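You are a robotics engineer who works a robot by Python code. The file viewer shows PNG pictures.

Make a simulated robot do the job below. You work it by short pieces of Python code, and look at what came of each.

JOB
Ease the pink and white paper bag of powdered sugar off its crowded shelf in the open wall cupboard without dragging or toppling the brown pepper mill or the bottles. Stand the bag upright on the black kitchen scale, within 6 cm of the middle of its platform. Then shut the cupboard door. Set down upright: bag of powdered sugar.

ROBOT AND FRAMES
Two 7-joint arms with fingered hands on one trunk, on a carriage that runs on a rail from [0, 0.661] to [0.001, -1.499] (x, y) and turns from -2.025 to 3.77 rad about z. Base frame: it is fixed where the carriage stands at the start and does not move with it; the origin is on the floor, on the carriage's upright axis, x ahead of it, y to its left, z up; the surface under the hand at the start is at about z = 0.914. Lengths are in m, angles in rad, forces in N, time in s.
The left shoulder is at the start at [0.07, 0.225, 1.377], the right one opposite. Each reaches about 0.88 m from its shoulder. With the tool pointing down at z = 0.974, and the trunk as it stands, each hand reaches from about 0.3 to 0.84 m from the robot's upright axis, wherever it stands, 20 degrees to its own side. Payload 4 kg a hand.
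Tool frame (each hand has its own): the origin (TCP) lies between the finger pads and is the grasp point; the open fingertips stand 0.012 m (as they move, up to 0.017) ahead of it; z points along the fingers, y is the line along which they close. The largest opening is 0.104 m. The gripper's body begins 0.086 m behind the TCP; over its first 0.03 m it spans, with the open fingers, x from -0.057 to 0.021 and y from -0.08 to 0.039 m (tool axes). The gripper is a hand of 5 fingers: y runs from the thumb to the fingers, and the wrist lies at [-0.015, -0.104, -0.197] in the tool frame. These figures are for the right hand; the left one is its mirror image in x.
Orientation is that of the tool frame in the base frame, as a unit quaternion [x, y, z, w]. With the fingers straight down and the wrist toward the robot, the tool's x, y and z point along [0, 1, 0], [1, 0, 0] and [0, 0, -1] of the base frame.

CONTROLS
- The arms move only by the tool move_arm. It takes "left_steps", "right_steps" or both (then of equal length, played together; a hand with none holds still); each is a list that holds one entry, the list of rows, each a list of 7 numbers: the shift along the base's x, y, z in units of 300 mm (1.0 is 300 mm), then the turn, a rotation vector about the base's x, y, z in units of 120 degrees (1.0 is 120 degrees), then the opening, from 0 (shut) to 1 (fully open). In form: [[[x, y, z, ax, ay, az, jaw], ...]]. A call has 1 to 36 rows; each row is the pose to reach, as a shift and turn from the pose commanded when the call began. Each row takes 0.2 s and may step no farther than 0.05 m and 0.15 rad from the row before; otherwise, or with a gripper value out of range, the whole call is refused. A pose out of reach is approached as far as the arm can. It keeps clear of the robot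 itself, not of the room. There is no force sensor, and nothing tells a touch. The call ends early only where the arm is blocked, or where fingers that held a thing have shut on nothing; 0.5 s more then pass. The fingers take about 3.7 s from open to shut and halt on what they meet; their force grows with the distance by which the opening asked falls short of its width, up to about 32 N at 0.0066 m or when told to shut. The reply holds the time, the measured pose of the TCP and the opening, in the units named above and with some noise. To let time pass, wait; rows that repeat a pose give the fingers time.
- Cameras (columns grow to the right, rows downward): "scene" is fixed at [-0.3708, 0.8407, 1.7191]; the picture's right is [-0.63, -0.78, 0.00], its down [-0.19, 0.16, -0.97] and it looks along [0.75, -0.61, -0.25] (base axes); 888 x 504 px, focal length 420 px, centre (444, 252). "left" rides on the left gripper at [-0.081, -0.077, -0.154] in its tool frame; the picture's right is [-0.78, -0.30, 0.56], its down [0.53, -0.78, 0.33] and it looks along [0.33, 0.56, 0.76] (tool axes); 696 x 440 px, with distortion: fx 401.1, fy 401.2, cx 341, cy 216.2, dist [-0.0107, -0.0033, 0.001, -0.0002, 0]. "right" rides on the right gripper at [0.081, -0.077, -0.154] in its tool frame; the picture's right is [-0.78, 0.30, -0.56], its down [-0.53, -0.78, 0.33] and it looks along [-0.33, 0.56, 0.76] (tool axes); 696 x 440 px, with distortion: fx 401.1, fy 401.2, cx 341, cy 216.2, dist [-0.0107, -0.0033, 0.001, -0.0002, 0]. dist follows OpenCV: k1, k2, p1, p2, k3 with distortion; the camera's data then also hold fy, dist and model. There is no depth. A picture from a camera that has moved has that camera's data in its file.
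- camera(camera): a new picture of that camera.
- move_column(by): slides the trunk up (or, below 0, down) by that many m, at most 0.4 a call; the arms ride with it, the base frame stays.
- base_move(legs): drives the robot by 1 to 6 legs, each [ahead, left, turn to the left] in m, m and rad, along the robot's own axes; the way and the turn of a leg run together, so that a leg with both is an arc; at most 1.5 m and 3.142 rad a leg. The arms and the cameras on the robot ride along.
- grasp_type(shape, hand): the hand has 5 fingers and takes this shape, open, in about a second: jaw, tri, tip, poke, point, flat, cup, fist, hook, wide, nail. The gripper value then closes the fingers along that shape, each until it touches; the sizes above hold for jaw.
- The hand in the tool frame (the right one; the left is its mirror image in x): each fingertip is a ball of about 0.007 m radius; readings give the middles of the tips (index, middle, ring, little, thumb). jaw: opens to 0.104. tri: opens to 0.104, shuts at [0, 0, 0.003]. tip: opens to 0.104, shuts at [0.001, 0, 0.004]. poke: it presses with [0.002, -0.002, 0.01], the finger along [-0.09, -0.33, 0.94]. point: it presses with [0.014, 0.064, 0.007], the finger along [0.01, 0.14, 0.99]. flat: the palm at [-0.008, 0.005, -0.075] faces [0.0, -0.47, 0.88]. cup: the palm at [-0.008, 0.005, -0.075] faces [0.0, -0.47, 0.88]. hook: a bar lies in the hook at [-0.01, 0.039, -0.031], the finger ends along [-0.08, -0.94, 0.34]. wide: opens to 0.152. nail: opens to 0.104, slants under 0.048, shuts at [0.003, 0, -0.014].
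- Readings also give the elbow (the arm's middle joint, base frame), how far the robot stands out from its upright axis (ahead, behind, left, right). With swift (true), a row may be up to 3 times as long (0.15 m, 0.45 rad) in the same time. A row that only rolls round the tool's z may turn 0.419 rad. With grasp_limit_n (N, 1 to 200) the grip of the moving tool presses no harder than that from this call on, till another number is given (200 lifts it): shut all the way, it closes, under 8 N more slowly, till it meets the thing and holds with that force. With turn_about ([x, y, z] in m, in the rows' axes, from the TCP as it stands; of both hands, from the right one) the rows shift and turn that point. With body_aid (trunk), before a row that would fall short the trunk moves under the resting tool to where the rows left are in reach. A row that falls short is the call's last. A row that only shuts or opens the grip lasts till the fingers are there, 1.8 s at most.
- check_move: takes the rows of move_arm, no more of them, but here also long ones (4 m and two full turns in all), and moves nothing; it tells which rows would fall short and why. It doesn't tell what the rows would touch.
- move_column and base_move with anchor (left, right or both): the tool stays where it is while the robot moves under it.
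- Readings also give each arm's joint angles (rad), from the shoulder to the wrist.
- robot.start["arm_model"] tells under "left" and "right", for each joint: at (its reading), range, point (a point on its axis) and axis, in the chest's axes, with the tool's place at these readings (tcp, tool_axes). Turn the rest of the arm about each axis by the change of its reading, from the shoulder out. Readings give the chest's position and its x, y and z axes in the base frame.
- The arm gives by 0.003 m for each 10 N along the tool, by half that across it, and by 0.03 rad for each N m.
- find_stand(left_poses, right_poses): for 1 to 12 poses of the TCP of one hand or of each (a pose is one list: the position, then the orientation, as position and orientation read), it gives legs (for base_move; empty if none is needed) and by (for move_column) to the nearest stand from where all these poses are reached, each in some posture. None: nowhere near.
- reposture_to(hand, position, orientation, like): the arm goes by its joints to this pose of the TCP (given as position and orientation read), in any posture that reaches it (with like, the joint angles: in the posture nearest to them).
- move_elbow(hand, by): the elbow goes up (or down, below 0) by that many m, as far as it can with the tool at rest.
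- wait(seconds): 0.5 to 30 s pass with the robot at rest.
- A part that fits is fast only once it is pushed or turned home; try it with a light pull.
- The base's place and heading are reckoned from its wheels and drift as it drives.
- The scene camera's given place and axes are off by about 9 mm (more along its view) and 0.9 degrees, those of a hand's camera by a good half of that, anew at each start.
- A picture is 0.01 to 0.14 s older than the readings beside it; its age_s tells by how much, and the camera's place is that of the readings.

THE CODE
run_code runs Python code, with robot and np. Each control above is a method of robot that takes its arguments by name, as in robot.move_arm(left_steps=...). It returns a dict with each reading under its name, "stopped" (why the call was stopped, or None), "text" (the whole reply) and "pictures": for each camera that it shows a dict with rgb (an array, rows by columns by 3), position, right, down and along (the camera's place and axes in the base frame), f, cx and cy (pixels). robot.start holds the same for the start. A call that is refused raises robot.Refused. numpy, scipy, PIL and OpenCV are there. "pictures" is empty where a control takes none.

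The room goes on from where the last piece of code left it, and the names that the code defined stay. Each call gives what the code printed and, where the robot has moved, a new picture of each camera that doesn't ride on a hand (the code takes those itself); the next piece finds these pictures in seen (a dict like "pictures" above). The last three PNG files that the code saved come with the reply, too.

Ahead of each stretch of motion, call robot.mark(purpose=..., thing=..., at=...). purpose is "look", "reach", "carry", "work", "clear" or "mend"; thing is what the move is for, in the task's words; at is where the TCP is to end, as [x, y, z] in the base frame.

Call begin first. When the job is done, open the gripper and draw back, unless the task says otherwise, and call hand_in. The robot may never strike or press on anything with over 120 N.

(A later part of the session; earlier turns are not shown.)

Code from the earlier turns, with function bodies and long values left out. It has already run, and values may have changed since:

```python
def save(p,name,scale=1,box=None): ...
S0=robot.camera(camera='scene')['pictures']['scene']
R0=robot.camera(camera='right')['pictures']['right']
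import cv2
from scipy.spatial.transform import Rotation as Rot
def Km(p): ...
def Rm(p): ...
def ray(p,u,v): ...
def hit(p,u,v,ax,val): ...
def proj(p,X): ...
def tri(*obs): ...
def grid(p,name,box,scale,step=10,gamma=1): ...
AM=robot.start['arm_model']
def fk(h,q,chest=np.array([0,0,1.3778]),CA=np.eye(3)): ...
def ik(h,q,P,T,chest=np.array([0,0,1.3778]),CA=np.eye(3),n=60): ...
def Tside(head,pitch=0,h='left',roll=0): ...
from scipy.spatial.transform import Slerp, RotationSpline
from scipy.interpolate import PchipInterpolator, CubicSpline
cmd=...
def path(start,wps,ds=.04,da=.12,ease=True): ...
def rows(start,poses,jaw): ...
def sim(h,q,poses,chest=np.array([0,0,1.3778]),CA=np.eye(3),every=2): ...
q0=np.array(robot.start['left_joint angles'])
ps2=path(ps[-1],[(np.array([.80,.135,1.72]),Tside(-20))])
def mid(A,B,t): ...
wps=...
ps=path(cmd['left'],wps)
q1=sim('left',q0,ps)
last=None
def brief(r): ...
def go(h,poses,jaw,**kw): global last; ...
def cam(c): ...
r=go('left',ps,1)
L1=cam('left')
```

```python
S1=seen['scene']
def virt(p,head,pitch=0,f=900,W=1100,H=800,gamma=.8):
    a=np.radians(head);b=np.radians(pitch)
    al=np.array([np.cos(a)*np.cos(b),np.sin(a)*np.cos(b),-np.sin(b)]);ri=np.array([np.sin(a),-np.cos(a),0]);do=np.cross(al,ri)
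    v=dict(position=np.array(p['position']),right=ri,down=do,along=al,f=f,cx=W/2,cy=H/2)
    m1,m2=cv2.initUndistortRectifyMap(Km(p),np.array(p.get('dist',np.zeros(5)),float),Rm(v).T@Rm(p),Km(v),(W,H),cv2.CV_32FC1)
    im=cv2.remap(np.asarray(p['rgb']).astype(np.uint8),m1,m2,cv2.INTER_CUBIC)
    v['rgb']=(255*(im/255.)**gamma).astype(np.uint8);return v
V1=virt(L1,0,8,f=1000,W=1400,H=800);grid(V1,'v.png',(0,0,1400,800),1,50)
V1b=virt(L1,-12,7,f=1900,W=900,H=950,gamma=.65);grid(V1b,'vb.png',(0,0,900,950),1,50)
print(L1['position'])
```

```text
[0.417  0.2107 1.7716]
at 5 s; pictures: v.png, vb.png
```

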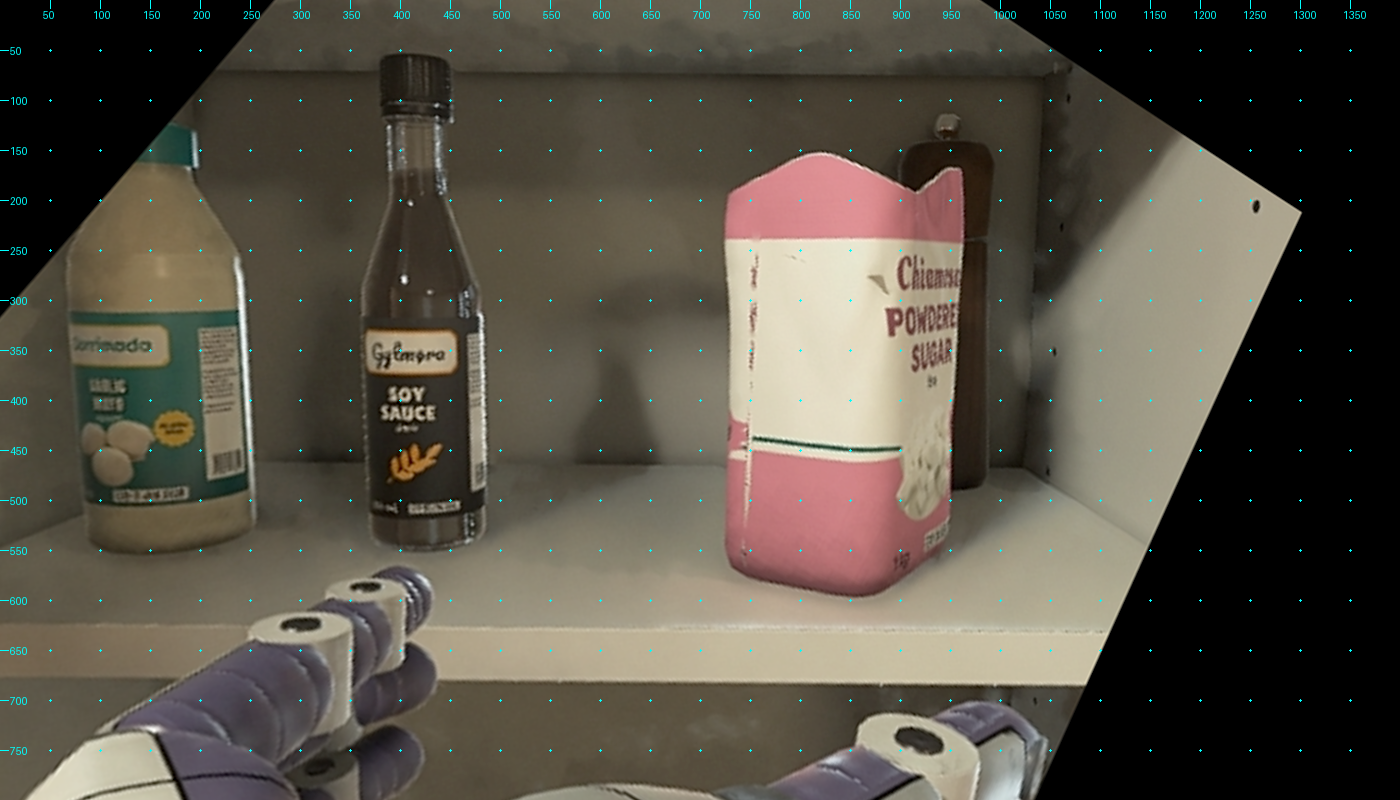

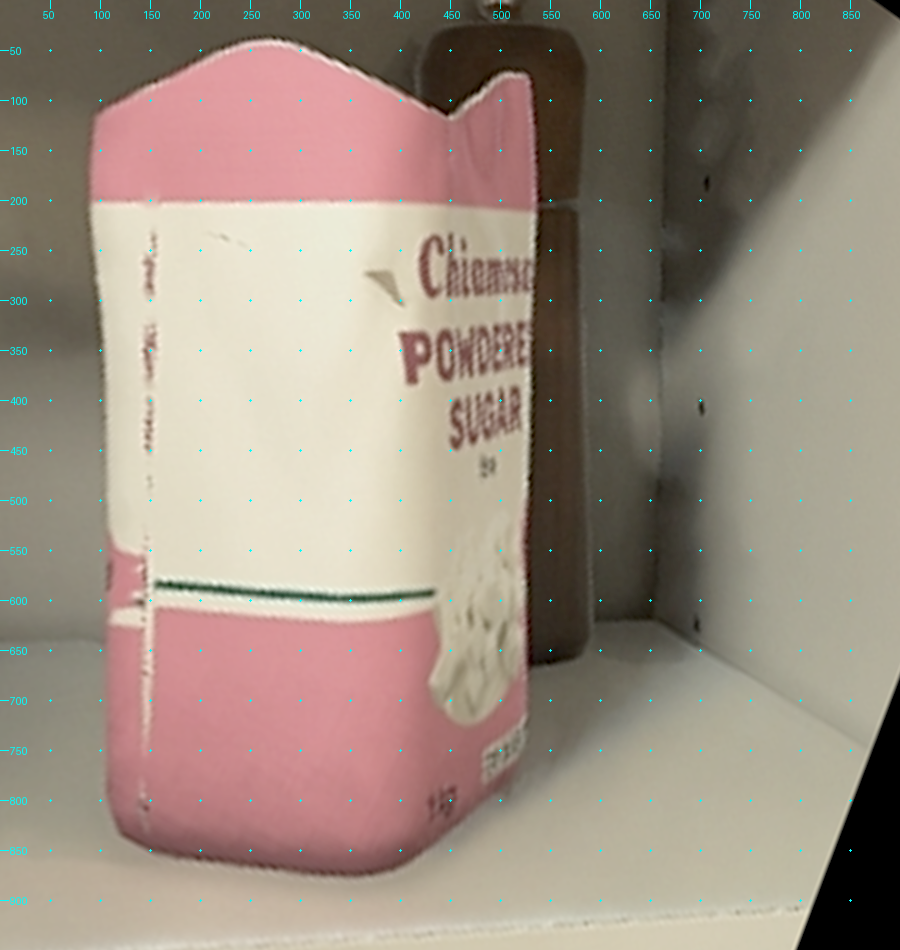

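```python
print('line left',tri((S0,377.6,152),(V1b,155,584)))
print('peak',tri((S0,383,118.3),(V1b,268,39)))
print('mark',tri((S0,391,133),(V1b,387,281)))
print('mill knob',tri((S0,377,111.5),(V1,948,125)))
print('back corner top',tri((S0,386.5,104.5),(V1,1043,76)))
print('hole',tri((S0,423,146),(V1,1256,206)), tri((S0,422,105),(V1,1256,206)))
print('back corner bottom',hit(V1,1025,467,0,.99),hit(V1,1025,467,0,1.0))
for zs in (1.635,1.64,1.645):
    print(zs,'edge',hit(V1,100,624,2,zs),hit(V1,1100,631,2,zs))
    print('  bag',[hit(V1b,*uv,2,zs)[:2].round(3) for uv in [(150,853),(250,868),(350,876),(400,865),(450,825),(510,785)]])
    print('  mill',hit(V1b,535,664,2,zs),'soy',hit(V1,430,550,2,zs),'mayo',hit(V1,160,553,2,zs))
for u in (100,530): o,d=ray(V1b,u,400);print(np.degrees(np.arctan2(d[1],d[0])))
for u in (371.5,393.3): o,d=ray(S0,u,145);print(np.degrees(np.arctan2(d[1],d[0])))
print('shelf left end',hit(L1,440/2,44/2,2,1.64))
```

```text
line left (array([0.7459, 0.1905, 1.7035]), [0.0093, 0.0093])
peak (array([0.7258, 0.1754, 1.7966]), [0.0071, 0.0071])
mark (array([0.7198, 0.1558, 1.7571]), [0.0083, 0.0083])
mill knob (array([0.8893, 0.0979, 1.8266]), [0.0062, 0.0062])
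back corner top (array([0.9022, 0.0519, 1.851 ]), [0.0058, 0.0058])
hole (array([0.5306, 0.1626, 1.7449]), [0.0345, 0.0345]) (array([0.6219, 0.1055, 1.8024]), [0.0211, 0.0211])
back corner bottom [0.99   0.0209 1.6515] [1.     0.0175 1.6495]
1.635 edge [0.7799 0.4377 1.635 ] [0.7727 0.0622 1.635 ]
  bag [array([0.836, 0.191]), array([0.821, 0.17 ]), array([0.811, 0.149]), array([0.816, 0.137]), array([0.842, 0.12 ]), array([0.872, 0.098])]
  mill [1.0051 0.0574 1.635 ] soy [0.8772 0.3389 1.635 ] mayo [0.8723 0.4645 1.635 ]
1.64 edge [0.7666 0.4294 1.64  ] [0.7597 0.0676 1.64  ]
  bag [array([0.821, 0.191]), array([0.806, 0.171]), array([0.797, 0.151]), array([0.802, 0.14 ]), array([0.827, 0.124]), array([0.855, 0.103])]
  mill [0.9835 0.063  1.64  ] soy [0.8604 0.3342 1.64  ] mayo [0.8557 0.4552 1.64  ]
1.645 edge [0.7534 0.4211 1.645 ] [0.7467 0.0731 1.645 ]
  bag [array([0.806, 0.192]), array([0.792, 0.173]), array([0.783, 0.154]), array([0.787, 0.142]), array([0.811, 0.127]), array([0.838, 0.107])]
  mill [0.962  0.0686 1.645 ] soy [0.8436 0.3295 1.645 ] mayo [0.839  0.4459 1.645 ]
-1.5354733061220855
-14.417411939011817
-29.596050170117465
-32.42299439692398
shelf left end [0.7681 0.5318 1.64  ]
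at 5 s; pictures: none, as the robot has not moved
```

```python
from scipy.ndimage import map_coordinates, gaussian_filter
from scipy.optimize import least_squares
def edge(p,a,b,w=3,n=40,sig=.8):
    g=gaussian_filter(np.asarray(p['rgb']).astype(float),(sig,sig,0))
    a=np.array(a,float);b=np.array(b,float);t=(b-a)/np.linalg.norm(b-a);nn=np.array([-t[1],t[0]])
    s=np.arange(-w,w+.01,.1);out=[]
    for k in np.linspace(0,1,n):
        c=a+k*(b-a)
        def smp(o):
            P=c+np.outer(s+o,nn);return np.array([map_coordinates(g[...,ch],[P[:,1],P[:,0]],order=1) for ch in range(3)])
        m=np.linalg.norm(smp(.7)-smp(-.7),axis=0);mm=np.clip(m-.7*m.max(),0,None)*(np.abs(s-s[m.argmax()])<2)
        out.append(c+nn*(mm@s)/max(mm.sum(),1e-9))
    out=np.array(out);keep=np.ones(n,bool)
    for it in range(4):
        x=(out-a)@t;y=(out-a)@nn;co=np.polyfit(x[keep],y[keep],1);res=y-np.polyval(co,x);keep=np.abs(res)<max(2*np.std(res[keep]),.2)
    L=np.linalg.norm(b-a)
    return a+nn*np.polyval(co,0),b+nn*np.polyval(co,L),np.std(res[keep]),keep.sum()
def orient(p,lines,w=3):
    ns=[]
    for a,b,ax in lines:
        A,B,sd,k=edge(p,a,b,w);n=np.cross(ray(p,*A)[1],ray(p,*B)[1]);ns.append((n,ax));print(a,b,ax,A.round(1),B.round(1),round(sd,2),k)
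    f=lambda r:np.array([Rot.from_rotvec(r).apply(n)[ax]*420 for n,ax in ns])
    s=least_squares(f,np.zeros(3),loss='soft_l1',f_scale=.4);print('before',f(np.zeros(3)).round(2),'after',s.fun.round(2),'deg',np.degrees(s.x));return s.x
rS=orient(S0,[((234.5,5),(260,245),2),((436.5,15),(436.5,235),2),((338,5),(355,330),2),((5,296.5),(255,258.5),1),((350,171.5),(425,168.5),1),((345,90.7),(425,97.3),1),((355,258),(425,245.5),1),((442,42),(625,77),1),((662,35),(647,170),2),((660,201.5),(745,209),0),((730,413),(880,484),0),((731,330),(700,480),2),((670,26),(780,3),0)])
rL=orient(V1,[((450,627),(1090,631),1),((450,680),(1070,686),1),((480,72),(1020,76),1),((1040,477),(1140,543),0)],w=6)
rL=orient(L1,[((330,210),(445,420),1),((570,10),(690,160),1),((530,92),(670,285),1),((507.5,378),(506.5,436),0),((62,168),(218,4),2),((222,26),(285,137),1),((515,370),(670,300),2)])
```

```text
(234.5, 5) (260, 245) 2 [231.7   5.3] [258.1 245.2] 0.07 40
(436.5, 15) (436.5, 235) 2 [436.  15.] [436.6 235. ] 0.06 38
(338, 5) (355, 330) 2 [337.5   5. ] [355.4 330. ] 0.09 39
(5, 296.5) (255, 258.5) 1 [  5.  296.4] [254.9 257.8] 0.16 35
(350, 171.5) (425, 168.5) 1 [350.  171.2] [425.  168.2] 0.45 37
(345, 90.7) (425, 97.3) 1 [345.   90.7] [425.   97.6] 0.09 37
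(355, 258) (425, 245.5) 1 [355.  257.8] [425.  245.2] 0.07 33
(442, 42) (625, 77) 1 [442.1  41.7] [625.1  76.7] 0.1 36
(662, 35) (647, 170) 2 [661.4  34.9] [645.4 169.8] 0.1 35
(660, 201.5) (745, 209) 0 [660.1 199.8] [745.  208.4] 0.16 36
(730, 413) (880, 484) 0 [731.5 409.9] [878.5 487.3] 1.53 39
(731, 330) (700, 480) 2 [728.9 329.6] [703.2 480.7] 0.56 35
(670, 26) (780, 3) 0 [670.   25.9] [780.1   3.3] 0.08 38
before [ 0.69  0.35  0.59  0.6   0.23  0.12  0.23  0.12 -0.    0.13  9.48 -1.24
 -0.1 ] after [ 0.21  0.01 -0.   -0.22 -0.02  0.01 -0.16  0.14 -0.08  0.08  9.09 -1.26
  0.11] deg [-0.157  -0.0339  0.5847]
(450, 627) (1090, 631) 1 [450.  626.1] [1090.   628.2] 2.37 39
(450, 680) (1070, 686) 1 [450.  679.6] [1070.  685.] 0.09 33
(480, 72) (1020, 76) 1 [480.   71.2] [1020.    75.3] 0.1 30
(1040, 477) (1140, 543) 0 [1039.   478.5] [1140.6  542.1] 0.34 40
before [ 0.75  1.92  1.45 -0.26] after [-0.68  0.58  0.04  0.  ] deg [-0.3958 -0.3518 -0.0707]
(330, 210) (445, 420) 1 [330.8 209.5] [448.  418.4] 0.32 35
(570, 10) (690, 160) 1 [570.2   9.8] [690.1 159.9] 0.08 37
(530, 92) (670, 285) 1 [530.3  91.8] [671.6 283.9] 0.09 31
(507.5, 378) (506.5, 436) 0 [505.7 378. ] [506.2 436. ] 0.09 34
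(62, 168) (218, 4) 2 [ 61.9 167.9] [218.7   4.7] 0.12 38
(222, 26) (285, 137) 1 [222.3  25.8] [287.2 135.7] 0.15 34
(515, 370) (670, 300) 2 [515.3 370.7] [670.  300.1] 0.32 30
before [ 5.31  1.01  1.27 -0.27 -1.86  0.38  0.46] after [ 2.84  0.26  0.   -0.24  0.2  -0.91  1.27] deg [-0.4861 -0.3782  0.5497]
at 5 s; pictures: none, as the robot has not moved
```

```python
def adj(p,x):
    q=dict(p);R=Rot.from_rotvec(x[:3]).as_matrix()
    for k in('right','down','along'): q[k]=R@p[k]
    q['position']=np.array(p['position'])+x[3:6];return q
def lines_of(p,ls,w=3):
    out=[]
    for a,b,ax in ls:
        A,B,sd,k=edge(p,a,b,w);out.append((np.cross(ray(p,*A)[1],ray(p,*B)[1]),ax))
    return out
lS=lines_of(S0,[((231.7,5),(258,245),2),((436.5,15),(436.5,235),2),((338,5),(355,330),2),((5,296.5),(255,258.5),1),((345,90.7),(425,97.3),1),((355,258),(425,245.5),1),((442,42),(625,77),1),((662,35),(646,170),2),((660,200),(745,209),0),((670,26),(780,3),0)])
lL=lines_of(V1,[((450,680),(1070,686),1),((480,72),(1020,76),1),((1040,477),(1140,543),0)],6)+lines_of(L1,[((570,10),(690,160),1),((62,168),(218,4),2)])
pairsL=[((377.6,152),(V1b,155,584)),((383,118.3),(V1b,268,39)),((391,133),(V1b,387,281)),((377,111.5),(V1,948,125)),((386.5,104.5),(V1,1043,76))]
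pairsR=[((464,349),(R0,547/1.5,396/1.5)),((395,376),(R0,156/1.5,140/1.5)),((467.5,374),(R0,287/1.5,533/1.5)),((402.5,325),(R0,515/1.5,51/1.5))]
def res(x):
    xs,xl,xr=x[:6],x[6:12],x[12:];S=adj(S0,xs);out=[]
    out+=[Rot.from_rotvec(xs[:3]).apply(n)[ax]*420/.2 for n,ax in lS]+[Rot.from_rotvec(xl[:3]).apply(n)[ax]*420/.4 for n,ax in lL]
    for prs,xx in((pairsL,xl),(pairsR,xr)):
        for uv,(p,u,v) in prs:
            X,_=tri((S,*uv),(adj(p,xx),u,v));out+=list((proj(S,X)[0]-uv)*2/.6)
    out+=list((proj(S,[0.6225-.059,-.059,1.1321-.0027])[0]-[477,326])/.8)
    X,_=tri((S,*pairsL[-1][0]),(adj(V1,xl),1043,76));wall=hit(S,345,358,2,.914)[0];out.append((X[0]-(wall-.005))/.012)
    X,_=tri((S,*pairsR[0][0]),(adj(R0,xr),*pairsR[0][1][1:]));out.append((X[2]-.914)/.002)
    out+=list(xs[:3]/np.radians(.55))+list(xs[3:]/.007)+list(xl[:3]/np.radians(.35))+list(xl[3:]/.003)+list(xr[:3]/np.radians(.35))+list(xr[3:]/.003)
    return np.array(out)
s=least_squares(res,np.zeros(18),loss='soft_l1',x_scale=.01,diff_step=None);xb=s.x;print(s.fun.round(1));print(np.degrees(xb[:3]),xb[3:6],np.degrees(xb[6:9]),xb[9:12])
SA=adj(S0,xb[:6]);VA=adj(V1,xb[6:12]);VB=adj(V1b,xb[6:12])
for uv,(p,u,v) in pairsL: print(tri((SA,*uv),(adj(p,xb[6:12]),u,v)))
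for fx in(.73,.745,.76): print(fx,hit(SA,425,168.2,0,fx),hit(VA,1100,631,0,fx),hit(adj(L1,xb[6:12]),220,22,0,fx))
for zs in (1.64,1.645,1.65):
    print(zs,'  bag',[hit(VB,*uv,2,zs)[:2].round(3) for uv in [(150,853),(250,868),(350,876),(400,865),(450,825),(510,785)]])
```

```text
[ 0.2 -0.   0.  -0.2 -0.  -0.3  0.  -0.5  0.4  0.1  0.5 -0.3 -0.4 -0.3
 -0.8 -0.1 -0.4  0.   0.2  0.   0.1  0.   0.2  0.3 -0.6  0.1  0.   1.2
  0.9 -0.6  0.  -0.4 -0.8  0.6  0.  -3.5  0.1 -0.3 -0.   0.7 -2.5  1.5
  0.8 -1.3 -0.5  0.1 -0.2 -1.2 -3.1  0.3 -0.  -0.2  0.2 -0.   0.2]
[-0.1451 -0.0107  0.3604] [-0.0173  0.0104  0.0053] [-0.4599 -0.1731  0.0275] [-0.0005 -0.0037 -0.0092]
(array([0.7607, 0.1883, 1.7015]), [0.0004, 0.0004])
(array([0.7564, 0.1679, 1.7993]), [0.0002, 0.0002])
(array([0.7445, 0.1486, 1.7571]), [0.0, 0.0])
(array([0.939 , 0.0818, 1.8328]), [0.0001, 0.0001])
(array([0.9661, 0.0262, 1.8613]), [0.0008, 0.0008])
0.73 [0.73   0.0327 1.6491] [0.73   0.0755 1.6442] [0.73   0.4928 1.6437]
0.745 [0.745  0.0218 1.6481] [0.745  0.0692 1.6386] [0.745  0.5065 1.638 ]
0.76 [0.76   0.0108 1.6471] [0.76   0.0629 1.6329] [0.76   0.5201 1.6323]
1.64   bag [array([0.797, 0.188]), array([0.783, 0.169]), array([0.775, 0.15 ]), array([0.78 , 0.139]), array([0.804, 0.124]), array([0.831, 0.104])]
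1.645   bag [array([0.781, 0.189]), array([0.768, 0.171]), array([0.76 , 0.153]), array([0.765, 0.142]), array([0.788, 0.127]), array([0.815, 0.108])]
1.65   bag [array([0.766, 0.19 ]), array([0.753, 0.172]), array([0.746, 0.155]), array([0.75 , 0.145]), array([0.772, 0.131]), array([0.798, 0.112])]
at 5 s; pictures: none, as the robot has not moved
```

```python
P=np.array([.67,.23,1.735])
robot.mark(purpose='reach',thing='bag of powdered sugar',at=list(P))
r=go('left',path(cmd['left'],[(P,Tside(-32))],ds=.03),1)
L2=cam('left');save(L2,'l.png',2)
V2b=virt(L2,-17,16,f=1500,W=900,H=950,gamma=.65);grid(V2b,'vb.png',(0,0,900,950),1,50);print(L2['position'])
```

```text
stopped: None
  clock 6.3
  left_position [0.669, 0.2314, 1.7349]
  left_orientation [0.196, 0.681, -0.194, 0.678]
  left_width 0.1038
  left_joint angles [1.597, 0.215, -0.182, 1.504, 0.133, -1.508, 1.738]
  left_elbow [0.4023, 0.2929, 1.4059]
  right_position [0.6225, -0.0589, 1.1318]
  right_joint angles [1.721, 0.433, -1.918, 1.658, -2.129, 1.107, -1.698]
  right_elbow [0.3797, -0.3478, 1.417]
  chest position [0.0003, 0.0, 1.3775]
  robot x, y, heading [-0.0007, -0.0004, 0.0]
[0.4991 0.2476 1.8161]
at 6 s; pictures: scene, l.png, vb.png
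```

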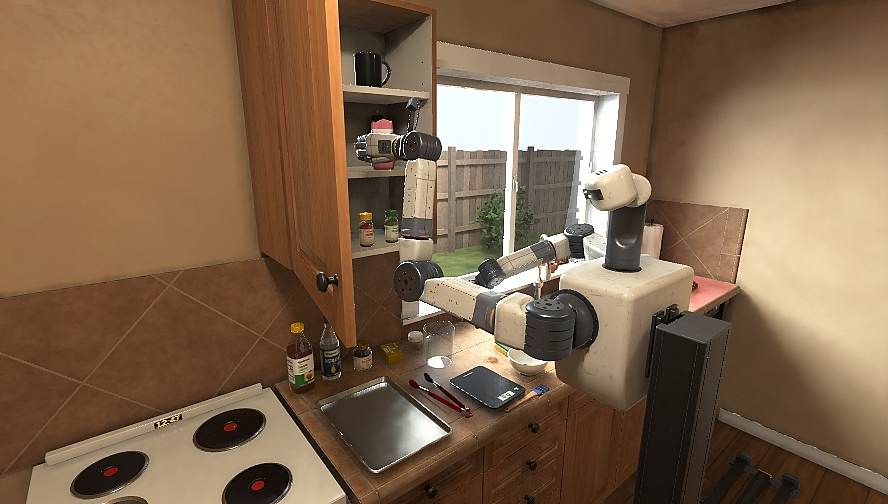

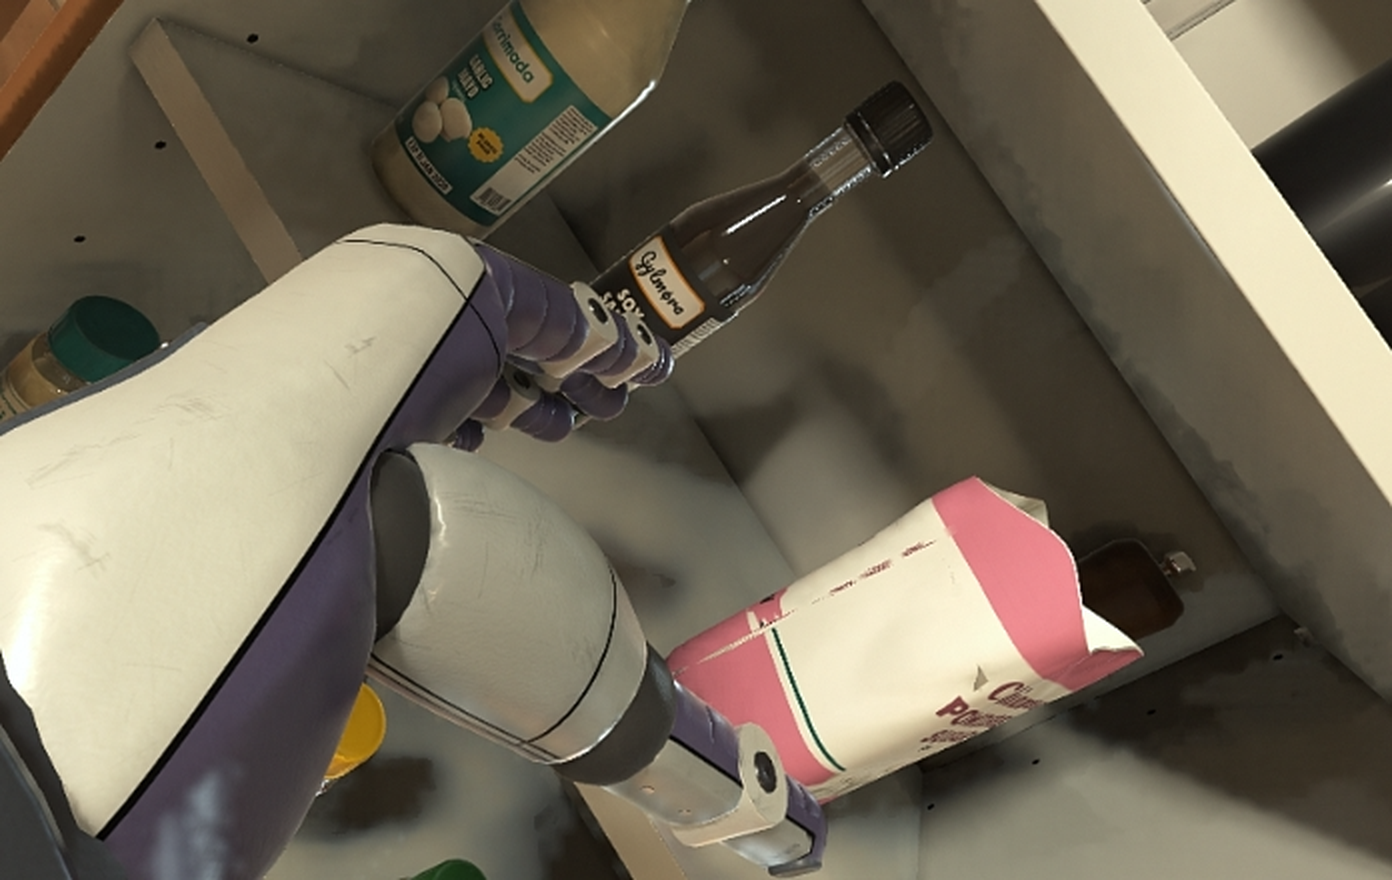

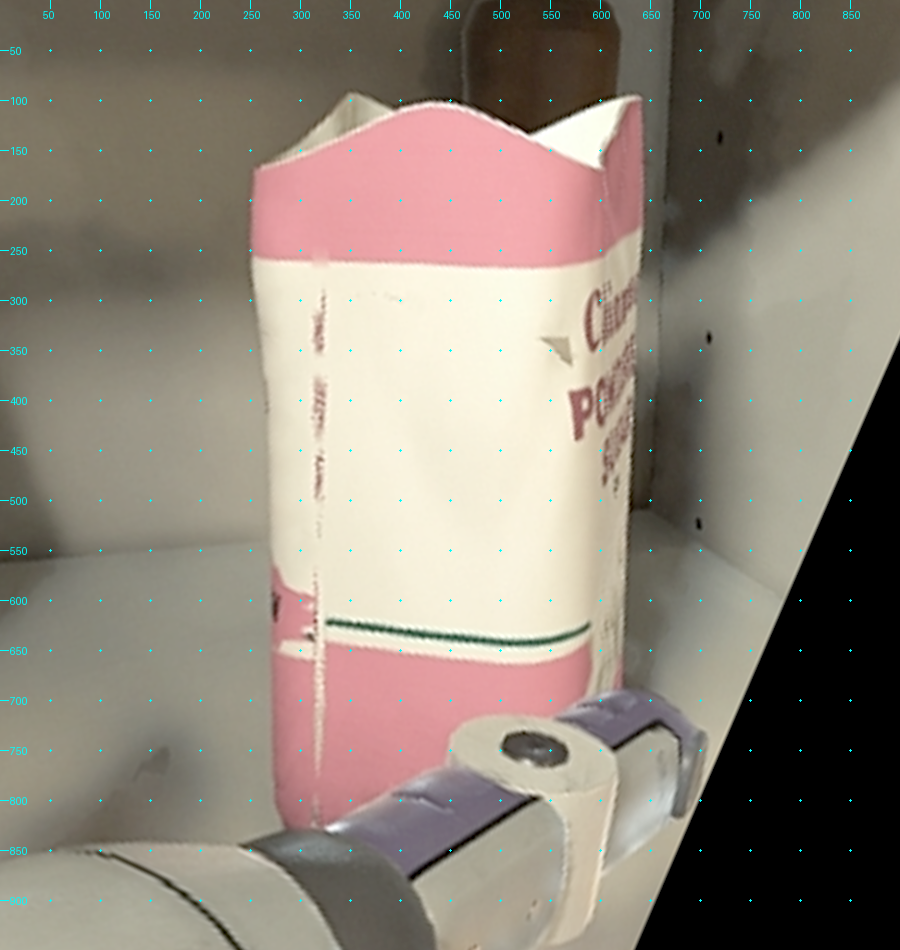

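```python
S2=seen['scene']
rc=Rm(L1).T@np.radians([-.42,-.3,0.1])   # mount tilt in camera axes
def fixL(v,src): return adj(v,np.r_[Rm(src)@rc,0,0,0])
A=fixL(V1b,L1);B=fixL(V2b,L2)
pts={'lineL':((155,584),(326,622)),'lineR':((435,593),(590,626)),'peak':((268,39),(436,102)),'markL':((364,272),(540,339)),'markB':((403,306),(573,366)),'Ptop':((398,333),(569,392)),'Pbot':((406,385),(576,440)),'valleyR':((449,118),(600,167)),'peakR':((522,73),(638,96)),'leftcorner':((99,113),(256,169)),'Sbot':((455,449),(608,485))}
for k,(a,b) in pts.items(): print(k,tri((A,*a),(B,*b)),tri((V1b,*a),(V2b,*b))[0])
A1=fixL(L1,L1);B1=fixL(L2,L2)
for k,(a,b) in {'shelfL':((440,44),(156,18)),'hole':((496,64),(252,38)),'hole2':((411,146),(160,145)),'mill':((1257,539),(1180,563)),'backcorner':((1014,746),(921,768)),'holeR':((1123,726),(1035,762)),'soycap':((1007,137),(890,128))}.items():
    print(k,tri((A1,a[0]/2-.25,a[1]/2-.25),(B1,b[0]/2-.25,b[1]/2-.25)))
Pm=np.array(last['left_position']);Tm=Rot.from_quat(last['left_orientation']).as_matrix()
print(proj(B1,np.array(last['left_fingertips'])@Tm.T+Pm)*2+.5)
print(proj(L2,np.array(last['left_fingertips'])@Tm.T+Pm)*2+.5)
```

```text
lineL (array([0.761 , 0.1923, 1.7121]), [0.0004, 0.0004]) [0.7626 0.1921 1.7097]
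lineR (array([0.7484, 0.1432, 1.711 ]), [0.0001, 0.0001]) [0.7494 0.1428 1.7084]
peak (array([0.754 , 0.1725, 1.8085]), [0.0002, 0.0002]) [0.7564 0.1713 1.8067]
markL (array([0.7412, 0.1574, 1.7686]), [0.0001, 0.0001]) [0.7428 0.1566 1.7664]
markB (array([0.7442, 0.15  , 1.7627]), [0.0002, 0.0002]) [0.7457 0.1492 1.7605]
Ptop (array([0.7435, 0.1509, 1.7581]), [0.0002, 0.0002]) [0.7451 0.1501 1.7559]
Pbot (array([0.7435, 0.1494, 1.7491]), [0.0003, 0.0003]) [0.7449 0.1487 1.7468]
valleyR (array([0.7624, 0.1383, 1.7963]), [0.0001, 0.0001]) [0.7644 0.1371 1.7942]
peakR (array([0.7969, 0.116 , 1.8082]), [0.0, 0.0]) [0.7991 0.1145 1.8057]
leftcorner (array([0.7703, 0.2012, 1.7964]), [0.0002, 0.0002]) [0.7732 0.2003 1.7947]
Sbot (array([0.7547, 0.1381, 1.7366]), [0.0004, 0.0004]) [0.756  0.1374 1.7341]
shelfL (array([0.7242, 0.4906, 1.6558]), [0.0008, 0.0008])
hole (array([0.761 , 0.4912, 1.6627]), [0.0012, 0.0012])
hole2 (array([0.7601, 0.4904, 1.5988]), [0.0013, 0.0013])
mill (array([0.9379, 0.0862, 1.8422]), [0.0003, 0.0003])
backcorner (array([0.9804, 0.0269, 1.6583]), [0.0009, 0.0009])
holeR (array([0.933 , 0.0277, 1.7283]), [0.0002, 0.0002])
soycap (array([0.8025, 0.3163, 1.8366]), [0.0, 0.0])
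[[637.8075 384.9477]
 [593.2112 418.0237]
 [538.9748 441.3581]
 [454.9607 455.9033]
 [769.3184 852.7582]]
[[640.3399 384.3596]
 [596.0481 417.8051]
 [542.0665 441.5789]
 [458.3176 456.8042]
 [775.71   850.9641]]
at 6 s; pictures: none, as the robot has not moved
```

```python
tc=Rm(L2).T@(Tm@np.array([.0063,-.0035,0]))
def fixL(v,src=None):
    src=src or v; return adj(v,np.r_[Rm(src)@rc,Rm(src)@tc])
A=fixL(V1b,L1);B=fixL(V2b,L2);B1=fixL(L2)
a=np.radians(-32);U=np.array([np.cos(a),np.sin(a),0]);W=np.array([-np.sin(a),np.cos(a),0])
def plane(p,u,v,n,c):
    o,d=ray(p,u,v);return o+d*(c-o@n)/(d@n)
uw=lambda X:np.array([X@U,X@W,X[2]]).round(4)
for k,(a_,b_) in pts.items(): print(k,uw(tri((A,*a_),(B,*b_))[0]))
for w in(.565,.575):print('farleft',uw(plane(B,353,94,W,w)))
for w in(.513,.518,.523):print('farright',uw(plane(A,530,500,W,w)),uw(plane(B,632,500,W,w)))
for u in(.55,.56):print('left sil',uw(plane(A,104,400,U,u)),uw(plane(B,267,420,U,u)),uw(plane(A,107,700,U,u)))
print('bottom',[uw(hit(A,*uv,2,1.649)) for uv in [(150,853),(250,868),(350,876),(400,865),(450,825),(510,785)]])
print('scene sil',uw(plane(SA,371.7,145,U,.57)),uw(plane(SA,393.3,145,U,.57)))
print('mill',uw(np.array([.936,.083,1.8])))
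for uv in [(420,443),(520,480),(600,550),(645,645),(675,680),(735,725),(785,755),(822,810),(375,460),(440,440),(500,360),(560,378),(620,385),(660,385)]:
    X=plane(B1,uv[0]/2,uv[1]/2,Tm[:,0],Tm[:,0]@Pm-.005);print(uv,(Tm.T@(X-Pm)).round(3))
for uv in [(447,380),(480,363),(529,388),(494,410)]: print('scale',hit(SA,*uv,2,.936))
grid(S2,'a.png',(420,325,570,430),7)
```

```text
lineL [0.5437 0.5628 1.7058]
lineR [0.5589 0.5145 1.7047]
peak [0.5487 0.5425 1.8022]
markL [0.5455 0.5228 1.7622]
markB [0.552  0.5181 1.7564]
Ptop [0.5509 0.5185 1.7518]
Pbot [0.5516 0.5172 1.7428]
valleyR [0.5738 0.5179 1.79  ]
peakR [0.6149 0.5173 1.8018]
leftcorner [0.5474 0.5756 1.7901]
Sbot [0.5671 0.5135 1.7303]
farleft [0.5702 0.565  1.8026]
farleft [0.5998 0.575  1.8018]
farright [0.6101 0.513  1.7155] [0.5997 0.513  1.7183]
farright [0.6258 0.518  1.7134] [0.6363 0.518  1.7074]
farright [0.6416 0.523  1.7113] [0.6729 0.523  1.6965]
left sil [0.55   0.5768 1.7382] [0.55  0.576 1.743] [0.55   0.5771 1.6815]
left sil [0.56   0.5826 1.7373] [0.56   0.5801 1.7404] [0.56   0.583  1.6787]
bottom [array([0.5602, 0.574 , 1.649 ]), array([0.559 , 0.5519, 1.649 ]), array([0.5616, 0.5323, 1.649 ]), array([0.571 , 0.5259, 1.649 ]), array([0.5986, 0.5258, 1.649 ]), array([0.6312, 0.5236, 1.649 ])]
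scene sil [0.57   0.5807 1.7217] [0.57   0.5146 1.7218]
mill [0.7498 0.5664 1.8   ]
(420, 443) [-0.005 -0.005 -0.084]
(520, 480) [-0.005 -0.004 -0.063]
(600, 550) [-0.005 -0.013 -0.045]
(645, 645) [-0.005 -0.03  -0.039]
(675, 680) [-0.005 -0.036 -0.033]
(735, 725) [-0.005 -0.043 -0.017]
(785, 755) [-0.005 -0.048 -0.001]
(822, 810) [-0.005 -0.059  0.007]
(375, 460) [-0.005 -0.011 -0.092]
(440, 440) [-0.005 -0.003 -0.08 ]
(500, 360) [-0.005  0.024 -0.061]
(560, 378) [-0.005  0.029 -0.042]
(620, 385) [-0.005  0.04  -0.017]
(660, 385) [-0.005  0.052  0.005]
scale [0.6133 0.0325 0.936 ]
scale [ 0.6269 -0.1369  0.936 ]
scale [ 0.4043 -0.1508  0.936 ]
scale [0.3925 0.0265 0.936 ]
at 6 s; pictures: a.png
```

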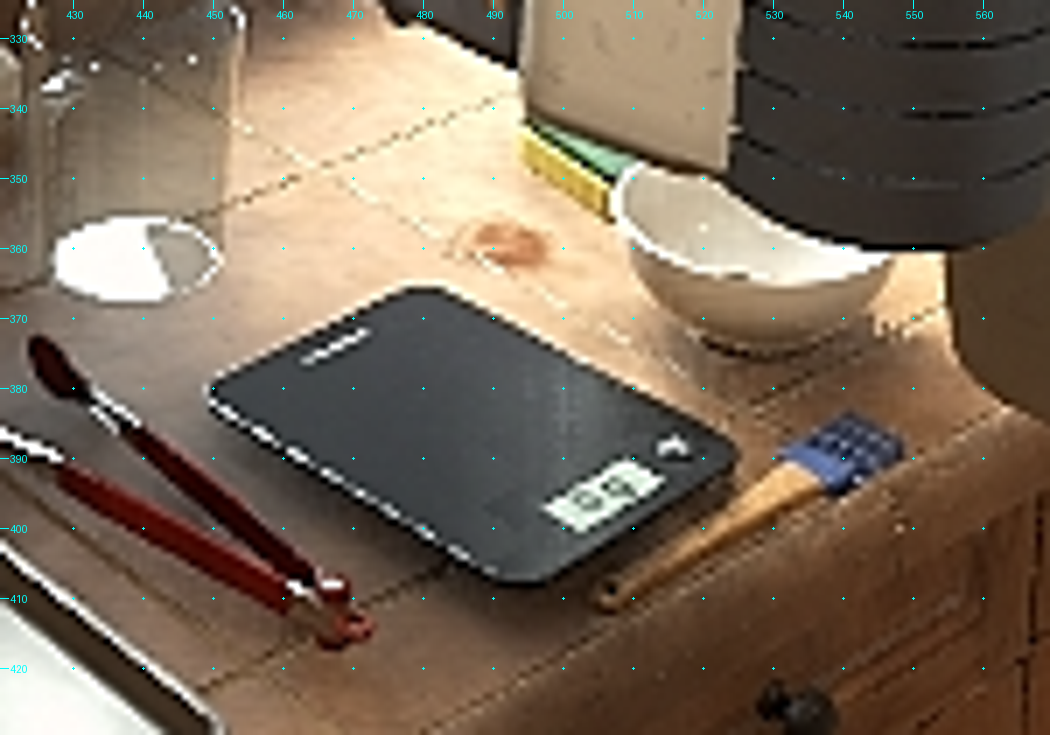

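```python
G=.582*U+.5465*W+np.array([0,0,1.732]);print(G)
Tg=Tside(-32)
pa=path(cmd['left'],[(G-.07*U,Tg),(G,Tg)],ds=.02)
pb=path(pa[-1],[(G+[0,0,.015],Tg),(np.array([.62,.20,1.745]),Tg),(np.array([.55,.10,1.40]),Tside(-35)),(np.array([.52,-.06,1.10]),Tside(-40)),(np.array([.52,-.06,1.02]),Tside(-40))],ds=.045)
q=sim('left',last['left_joint angles'],pa);q=sim('left',q,pb)
print(len(pa+pb),robot.check_move(left_steps=[rows(cmd['left'],pa+pb,1)])['text'])
```

```text
[0.7832 0.155  1.732 ]
0 [0.678 0.224 1.734] q [ 1.6   0.2  -0.19  1.48  0.12 -1.48  1.75] e 0.000 elb [0.4  0.29 1.41] wr [0.46 0.24 1.72]
2 [0.709 0.202 1.732] q [ 1.62  0.16 -0.23  1.36  0.08 -1.39  1.78] e 0.000 elb [0.41 0.27 1.41] wr [0.49 0.22 1.72]
4 [0.742 0.18  1.732] q [ 1.65  0.11 -0.26  1.22  0.04 -1.29  1.81] e 0.000 elb [0.41 0.26 1.42] wr [0.52 0.2  1.72]
6 [0.775 0.16  1.732] q [ 1.7   0.06 -0.28  1.05  0.01 -1.18  1.84] e 0.000 elb [0.4  0.24 1.44] wr [0.55 0.18 1.72]
7 [0.783 0.155 1.732] q [ 1.71  0.05 -0.28  1.   -0.   -1.14  1.85] e 0.000 elb [0.4  0.23 1.44] wr [0.56 0.17 1.72]
0 [0.776 0.157 1.747] q [ 1.75  0.04 -0.28  0.98  0.01 -1.16  1.84] e 0.000 elb [0.4  0.23 1.46] wr [0.55 0.17 1.73]
2 [0.69  0.183 1.746] q [ 1.65  0.13 -0.24  1.39  0.06 -1.46  1.8 ] e 0.000 elb [0.41 0.26 1.42] wr [0.47 0.2  1.73]
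4 [0.607 0.198 1.736] q [ 1.6   0.18 -0.2   1.7   0.1  -1.71  1.78] e 0.000 elb [0.4  0.28 1.41] wr [0.38 0.22 1.72]
6 [0.581 0.177 1.654] q [ 1.38  0.18 -0.22  2.    0.07 -1.79  1.84] e 0.000 elb [0.4  0.28 1.33] wr [0.36 0.2  1.64]
8 [0.569 0.153 1.568] q [ 1.13  0.19 -0.28  2.22 -0.01 -1.76  1.9 ] e 0.000 elb [0.38 0.28 1.25] wr [0.35 0.18 1.55]
10 [0.559 0.128 1.483] q [ 0.87  0.2  -0.39  2.35 -0.15 -1.65  1.99] e 0.000 elb [0.34 0.29 1.18] wr [0.34 0.15 1.47]
12 [0.55  0.1   1.399] q [ 0.61  0.23 -0.53  2.4  -0.34 -1.48  2.1 ] e 0.000 elb [0.27 0.29 1.11] wr [0.33 0.13 1.38]
14 [0.539 0.056 1.322] q [ 0.4   0.22 -0.7   2.35 -0.59 -1.3   2.25] e 0.000 elb [0.22 0.29 1.08] wr [0.32 0.09 1.31]
16 [0.53  0.004 1.25 ] q [ 0.27  0.17 -0.84  2.21 -0.84 -1.16  2.42] e 0.000 elb [0.17 0.27 1.06] wr [0.31 0.04 1.23]
18 [ 0.522 -0.042  1.174] q [ 0.18  0.13 -0.93  2.   -1.07 -1.05  2.65] e 0.000 elb [0.14 0.25 1.05] wr [ 0.3  -0.    1.16]
20 [ 0.52  -0.06   1.087] q [ 0.13  0.13 -0.98  1.76 -1.27 -0.96  2.96] e 0.000 elb [0.13 0.25 1.04] wr [ 0.3  -0.01  1.07]
22 [ 0.52 -0.06  1.02] q [ 0.01  0.04 -0.84  1.55 -1.57 -0.79  2.97] e 0.068 elb [0.09 0.22 1.04] wr [ 0.3  -0.01  1.  ]
31 left hand would fall short: row 30, 31 (row 30: joint 7 at its end (1 is at the shoulder); short by 0.015 m and 0.0 rad; another posture of the arm reaches the last pose; with body_aid the robot looks for a place from which the rows are in reach)
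left fingertips at the last pose, as now bent (base frame): [[0.559, -0.017, 1.026], [0.56, -0.017, 1.009], [0.557, -0.014, 0.992], [0.541, -0.004, 0.977], [0.483, -0.106, 1.02]]
at 6 s; pictures: scene
```

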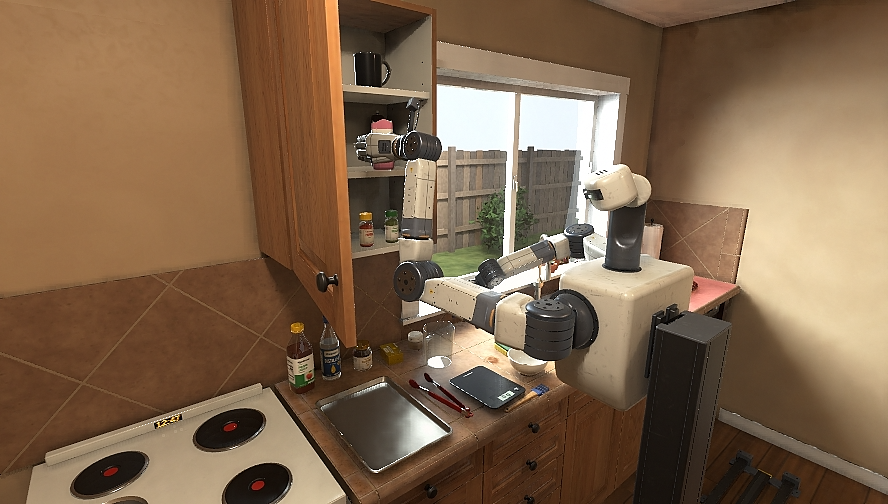

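```python
for hd in (-50,-60,-70,-80):
    pb=path(pa[-1],[(G+[0,0,.015],Tg),(np.array([.62,.20,1.745]),Tg),(np.array([.56,.08,1.40]),Tside((hd-32)/2)),(np.array([.52,-.06,1.10]),Tside(hd)),(np.array([.52,-.06,1.01]),Tside(hd))],ds=.045)
    print(hd);q=sim('left',last['left_joint angles'],pa+pb,every=100)
    print(len(pa+pb),robot.check_move(left_steps=[rows(cmd['left'],pa+pb,1)])['text'])
```

```text
-50
0 [0.678 0.224 1.734] q [ 1.6   0.2  -0.19  1.48  0.12 -1.48  1.75] e 0.000 elb [0.4  0.29 1.41] wr [0.46 0.24 1.72]
30 [ 0.52 -0.06  1.01] q [ 0.03  0.13 -0.82  1.57 -1.57 -0.59  2.97] e 0.092 elb [0.09 0.26 1.04] wr [0.31 0.03 1.  ]
31 left hand would fall short: row 30, 31 (row 30: joint 7 at its end (1 is at the shoulder); short by 0.014 m and 0.0 rad; another posture of the arm reaches the last pose; with body_aid the robot looks for a place from which the rows are in reach)
left fingertips at the last pose, as now bent (base frame): [[0.565, -0.025, 1.016], [0.567, -0.025, 0.999], [0.565, -0.021, 0.982], [0.55, -0.009, 0.967], [0.475, -0.099, 1.01]]
-60
0 [0.678 0.224 1.734] q [ 1.6   0.2  -0.19  1.48  0.12 -1.48  1.75] e 0.000 elb [0.4  0.29 1.41] wr [0.46 0.24 1.72]
30 [ 0.52 -0.06  1.01] q [-0.17 -0.16 -0.33  1.58 -0.89  0.12  2.25] e 0.000 elb [0.03 0.16 1.04] wr [0.33 0.06 1.  ]
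31 every row is in reach
left fingertips at the last pose, as now bent (base frame): [[0.571, -0.033, 1.016], [0.572, -0.034, 0.999], [0.571, -0.03, 0.982], [0.559, -0.015, 0.967], [0.469, -0.091, 1.01]]
-70
0 [0.678 0.224 1.734] q [ 1.6   0.2  -0.19  1.48  0.12 -1.48  1.75] e 0.000 elb [0.4  0.29 1.41] wr [0.46 0.24 1.72]
30 [ 0.52 -0.06  1.01] q [-0.01  0.12 -0.56  1.57 -0.18  0.08  1.85] e 0.000 elb [0.08 0.26 1.04] wr [0.35 0.09 1.  ]
31 every row is in reach
left fingertips at the last pose, as now bent (base frame): [[0.574, -0.043, 1.016], [0.576, -0.043, 0.999], [0.575, -0.039, 0.982], [0.566, -0.023, 0.967], [0.464, -0.082, 1.01]]
-80
0 [0.678 0.224 1.734] q [ 1.6   0.2  -0.19  1.48  0.12 -1.48  1.75] e 0.000 elb [0.4  0.29 1.41] wr [0.46 0.24 1.72]
30 [ 0.52 -0.06  1.01] q [ 0.21  0.34 -0.83  1.52  0.42  0.15  1.54] e 0.000 elb [0.15 0.33 1.06] wr [0.38 0.12 1.  ]
31 every row is in reach
left fingertips at the last pose, as now bent (base frame): [[0.577, -0.053, 1.016], [0.578, -0.054, 0.999], [0.578, -0.049, 0.982], [0.572, -0.031, 0.967], [0.461, -0.072, 1.01]]
at 6 s; pictures: scene
```

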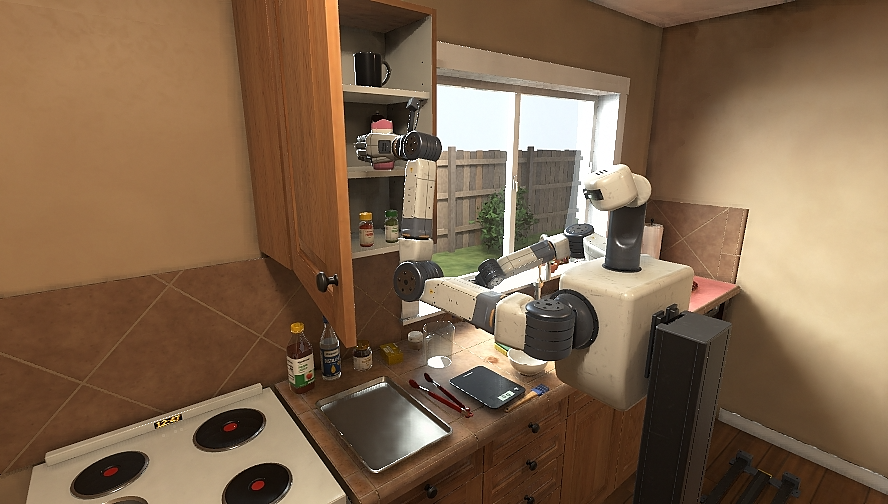

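```python
G=.580*U+.5455*W+np.array([0,0,1.732])
pa=path(cmd['left'],[(G-.07*U,Tg),(G,Tg)],ds=.02)
robot.mark(purpose='reach',thing='bag of powdered sugar',at=list(G))
r=go('left',pa,1)
L3=cam('left');save(L3,'l.png',2)
S3=cam('scene');grid(S3,'b.png',(335,80,445,200),8)
```

```text
stopped: None
  clock 8.3
  left_position [0.7796, 0.1574, 1.7314]
  left_orientation [0.197, 0.68, -0.195, 0.679]
  left_width 0.1038
  left_joint angles [1.74, 0.138, -0.463, 1.018, 0.131, -1.15, 1.95]
  left_elbow [0.4009, 0.2636, 1.4508]
  right_position [0.6225, -0.0589, 1.132]
  right_joint angles [1.721, 0.433, -1.918, 1.66, -2.128, 1.108, -1.698]
  right_elbow [0.3797, -0.3478, 1.417]
  chest position [0.0002, 0.0001, 1.377]
  robot x, y, heading [-0.0007, -0.0004, 0.0]
at 8 s; pictures: scene, l.png, b.png
```

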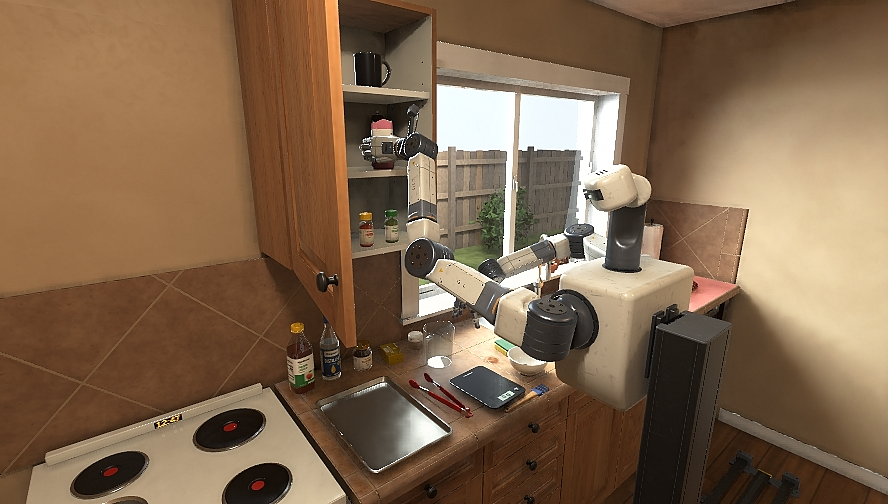

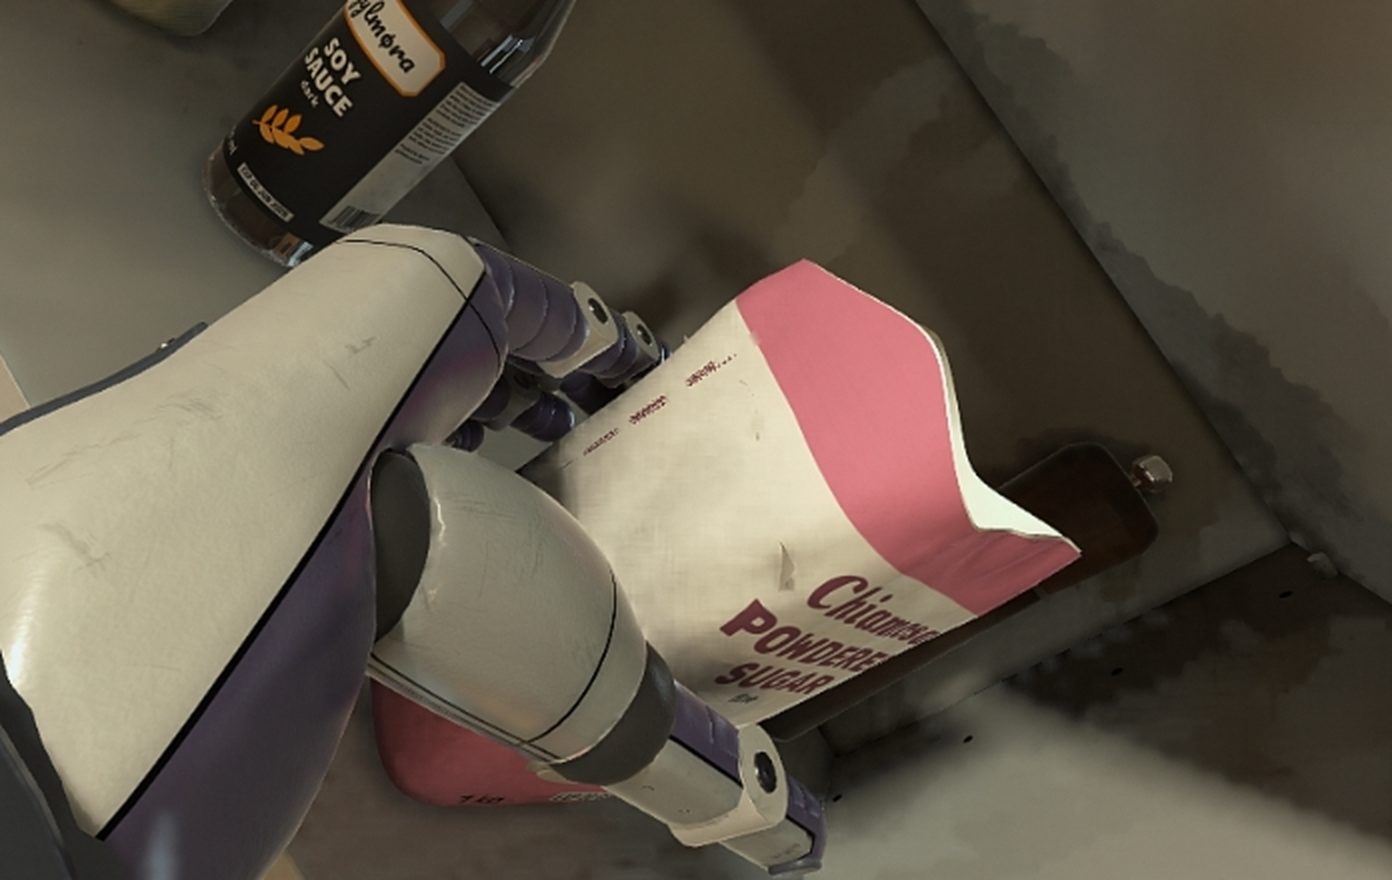

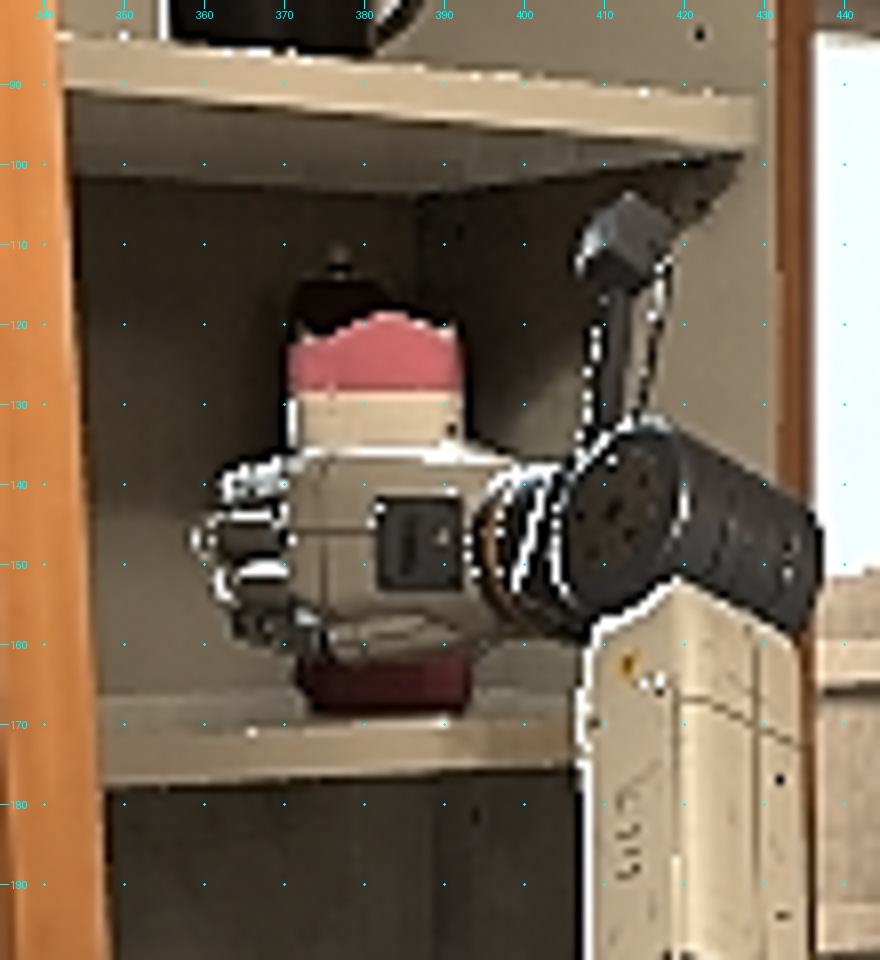

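```python
C=fixL(L3)
p3={'markL':(781,543),'markB':(787,591),'Ptop':(757,599),'Pbot':(723,630),'valleyR':(976,527),'peakR':(1080,550),'leftcorner':(805,260)}
for k,c in p3.items():
    X,e=tri((A,*pts[k][0]),(B,*pts[k][1]),(C,c[0]/2-.25,c[1]/2-.25));print(k,uw(X),e)
print(uw(np.array(last['left_position'])))
for w in(.513,.518,.523):print('farright',uw(plane(C,850/2,678/2,W,w)))
print([uw(hit(C,u/2,v/2,2,1.649)) for u,v in[(375,730),(390,780),(430,803),(550,800),(600,795)]])
```

```text
markL [0.5475 0.5238 1.7624] [0.0003, 0.0008, 0.0011]
markB [0.5568 0.5197 1.7563] [0.0004, 0.0011, 0.0011]
Ptop [0.5537 0.5197 1.7518] [0.0002, 0.0009, 0.001]
Pbot [0.555  0.5184 1.7425] [0.0004, 0.0009, 0.0008]
valleyR [0.5724 0.518  1.7903] [0.0007, 0.0004, 0.0011]
peakR [0.6152 0.5177 1.8022] [0.0004, 0.0005, 0.0009]
leftcorner [0.5501 0.5769 1.7903] [0.0002, 0.0006, 0.0005]
[0.5777 0.5466 1.7314]
farright [0.6028 0.513  1.7464]
farright [0.622  0.518  1.7399]
farright [0.6412 0.523  1.7334]
[array([0.5526, 0.5388, 1.649 ]), array([0.5555, 0.5271, 1.649 ]), array([0.5665, 0.5218, 1.649 ]), array([0.6089, 0.5219, 1.649 ]), array([0.6315, 0.5231, 1.649 ])]
at 8 s; pictures: none, as the robot has not moved
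```

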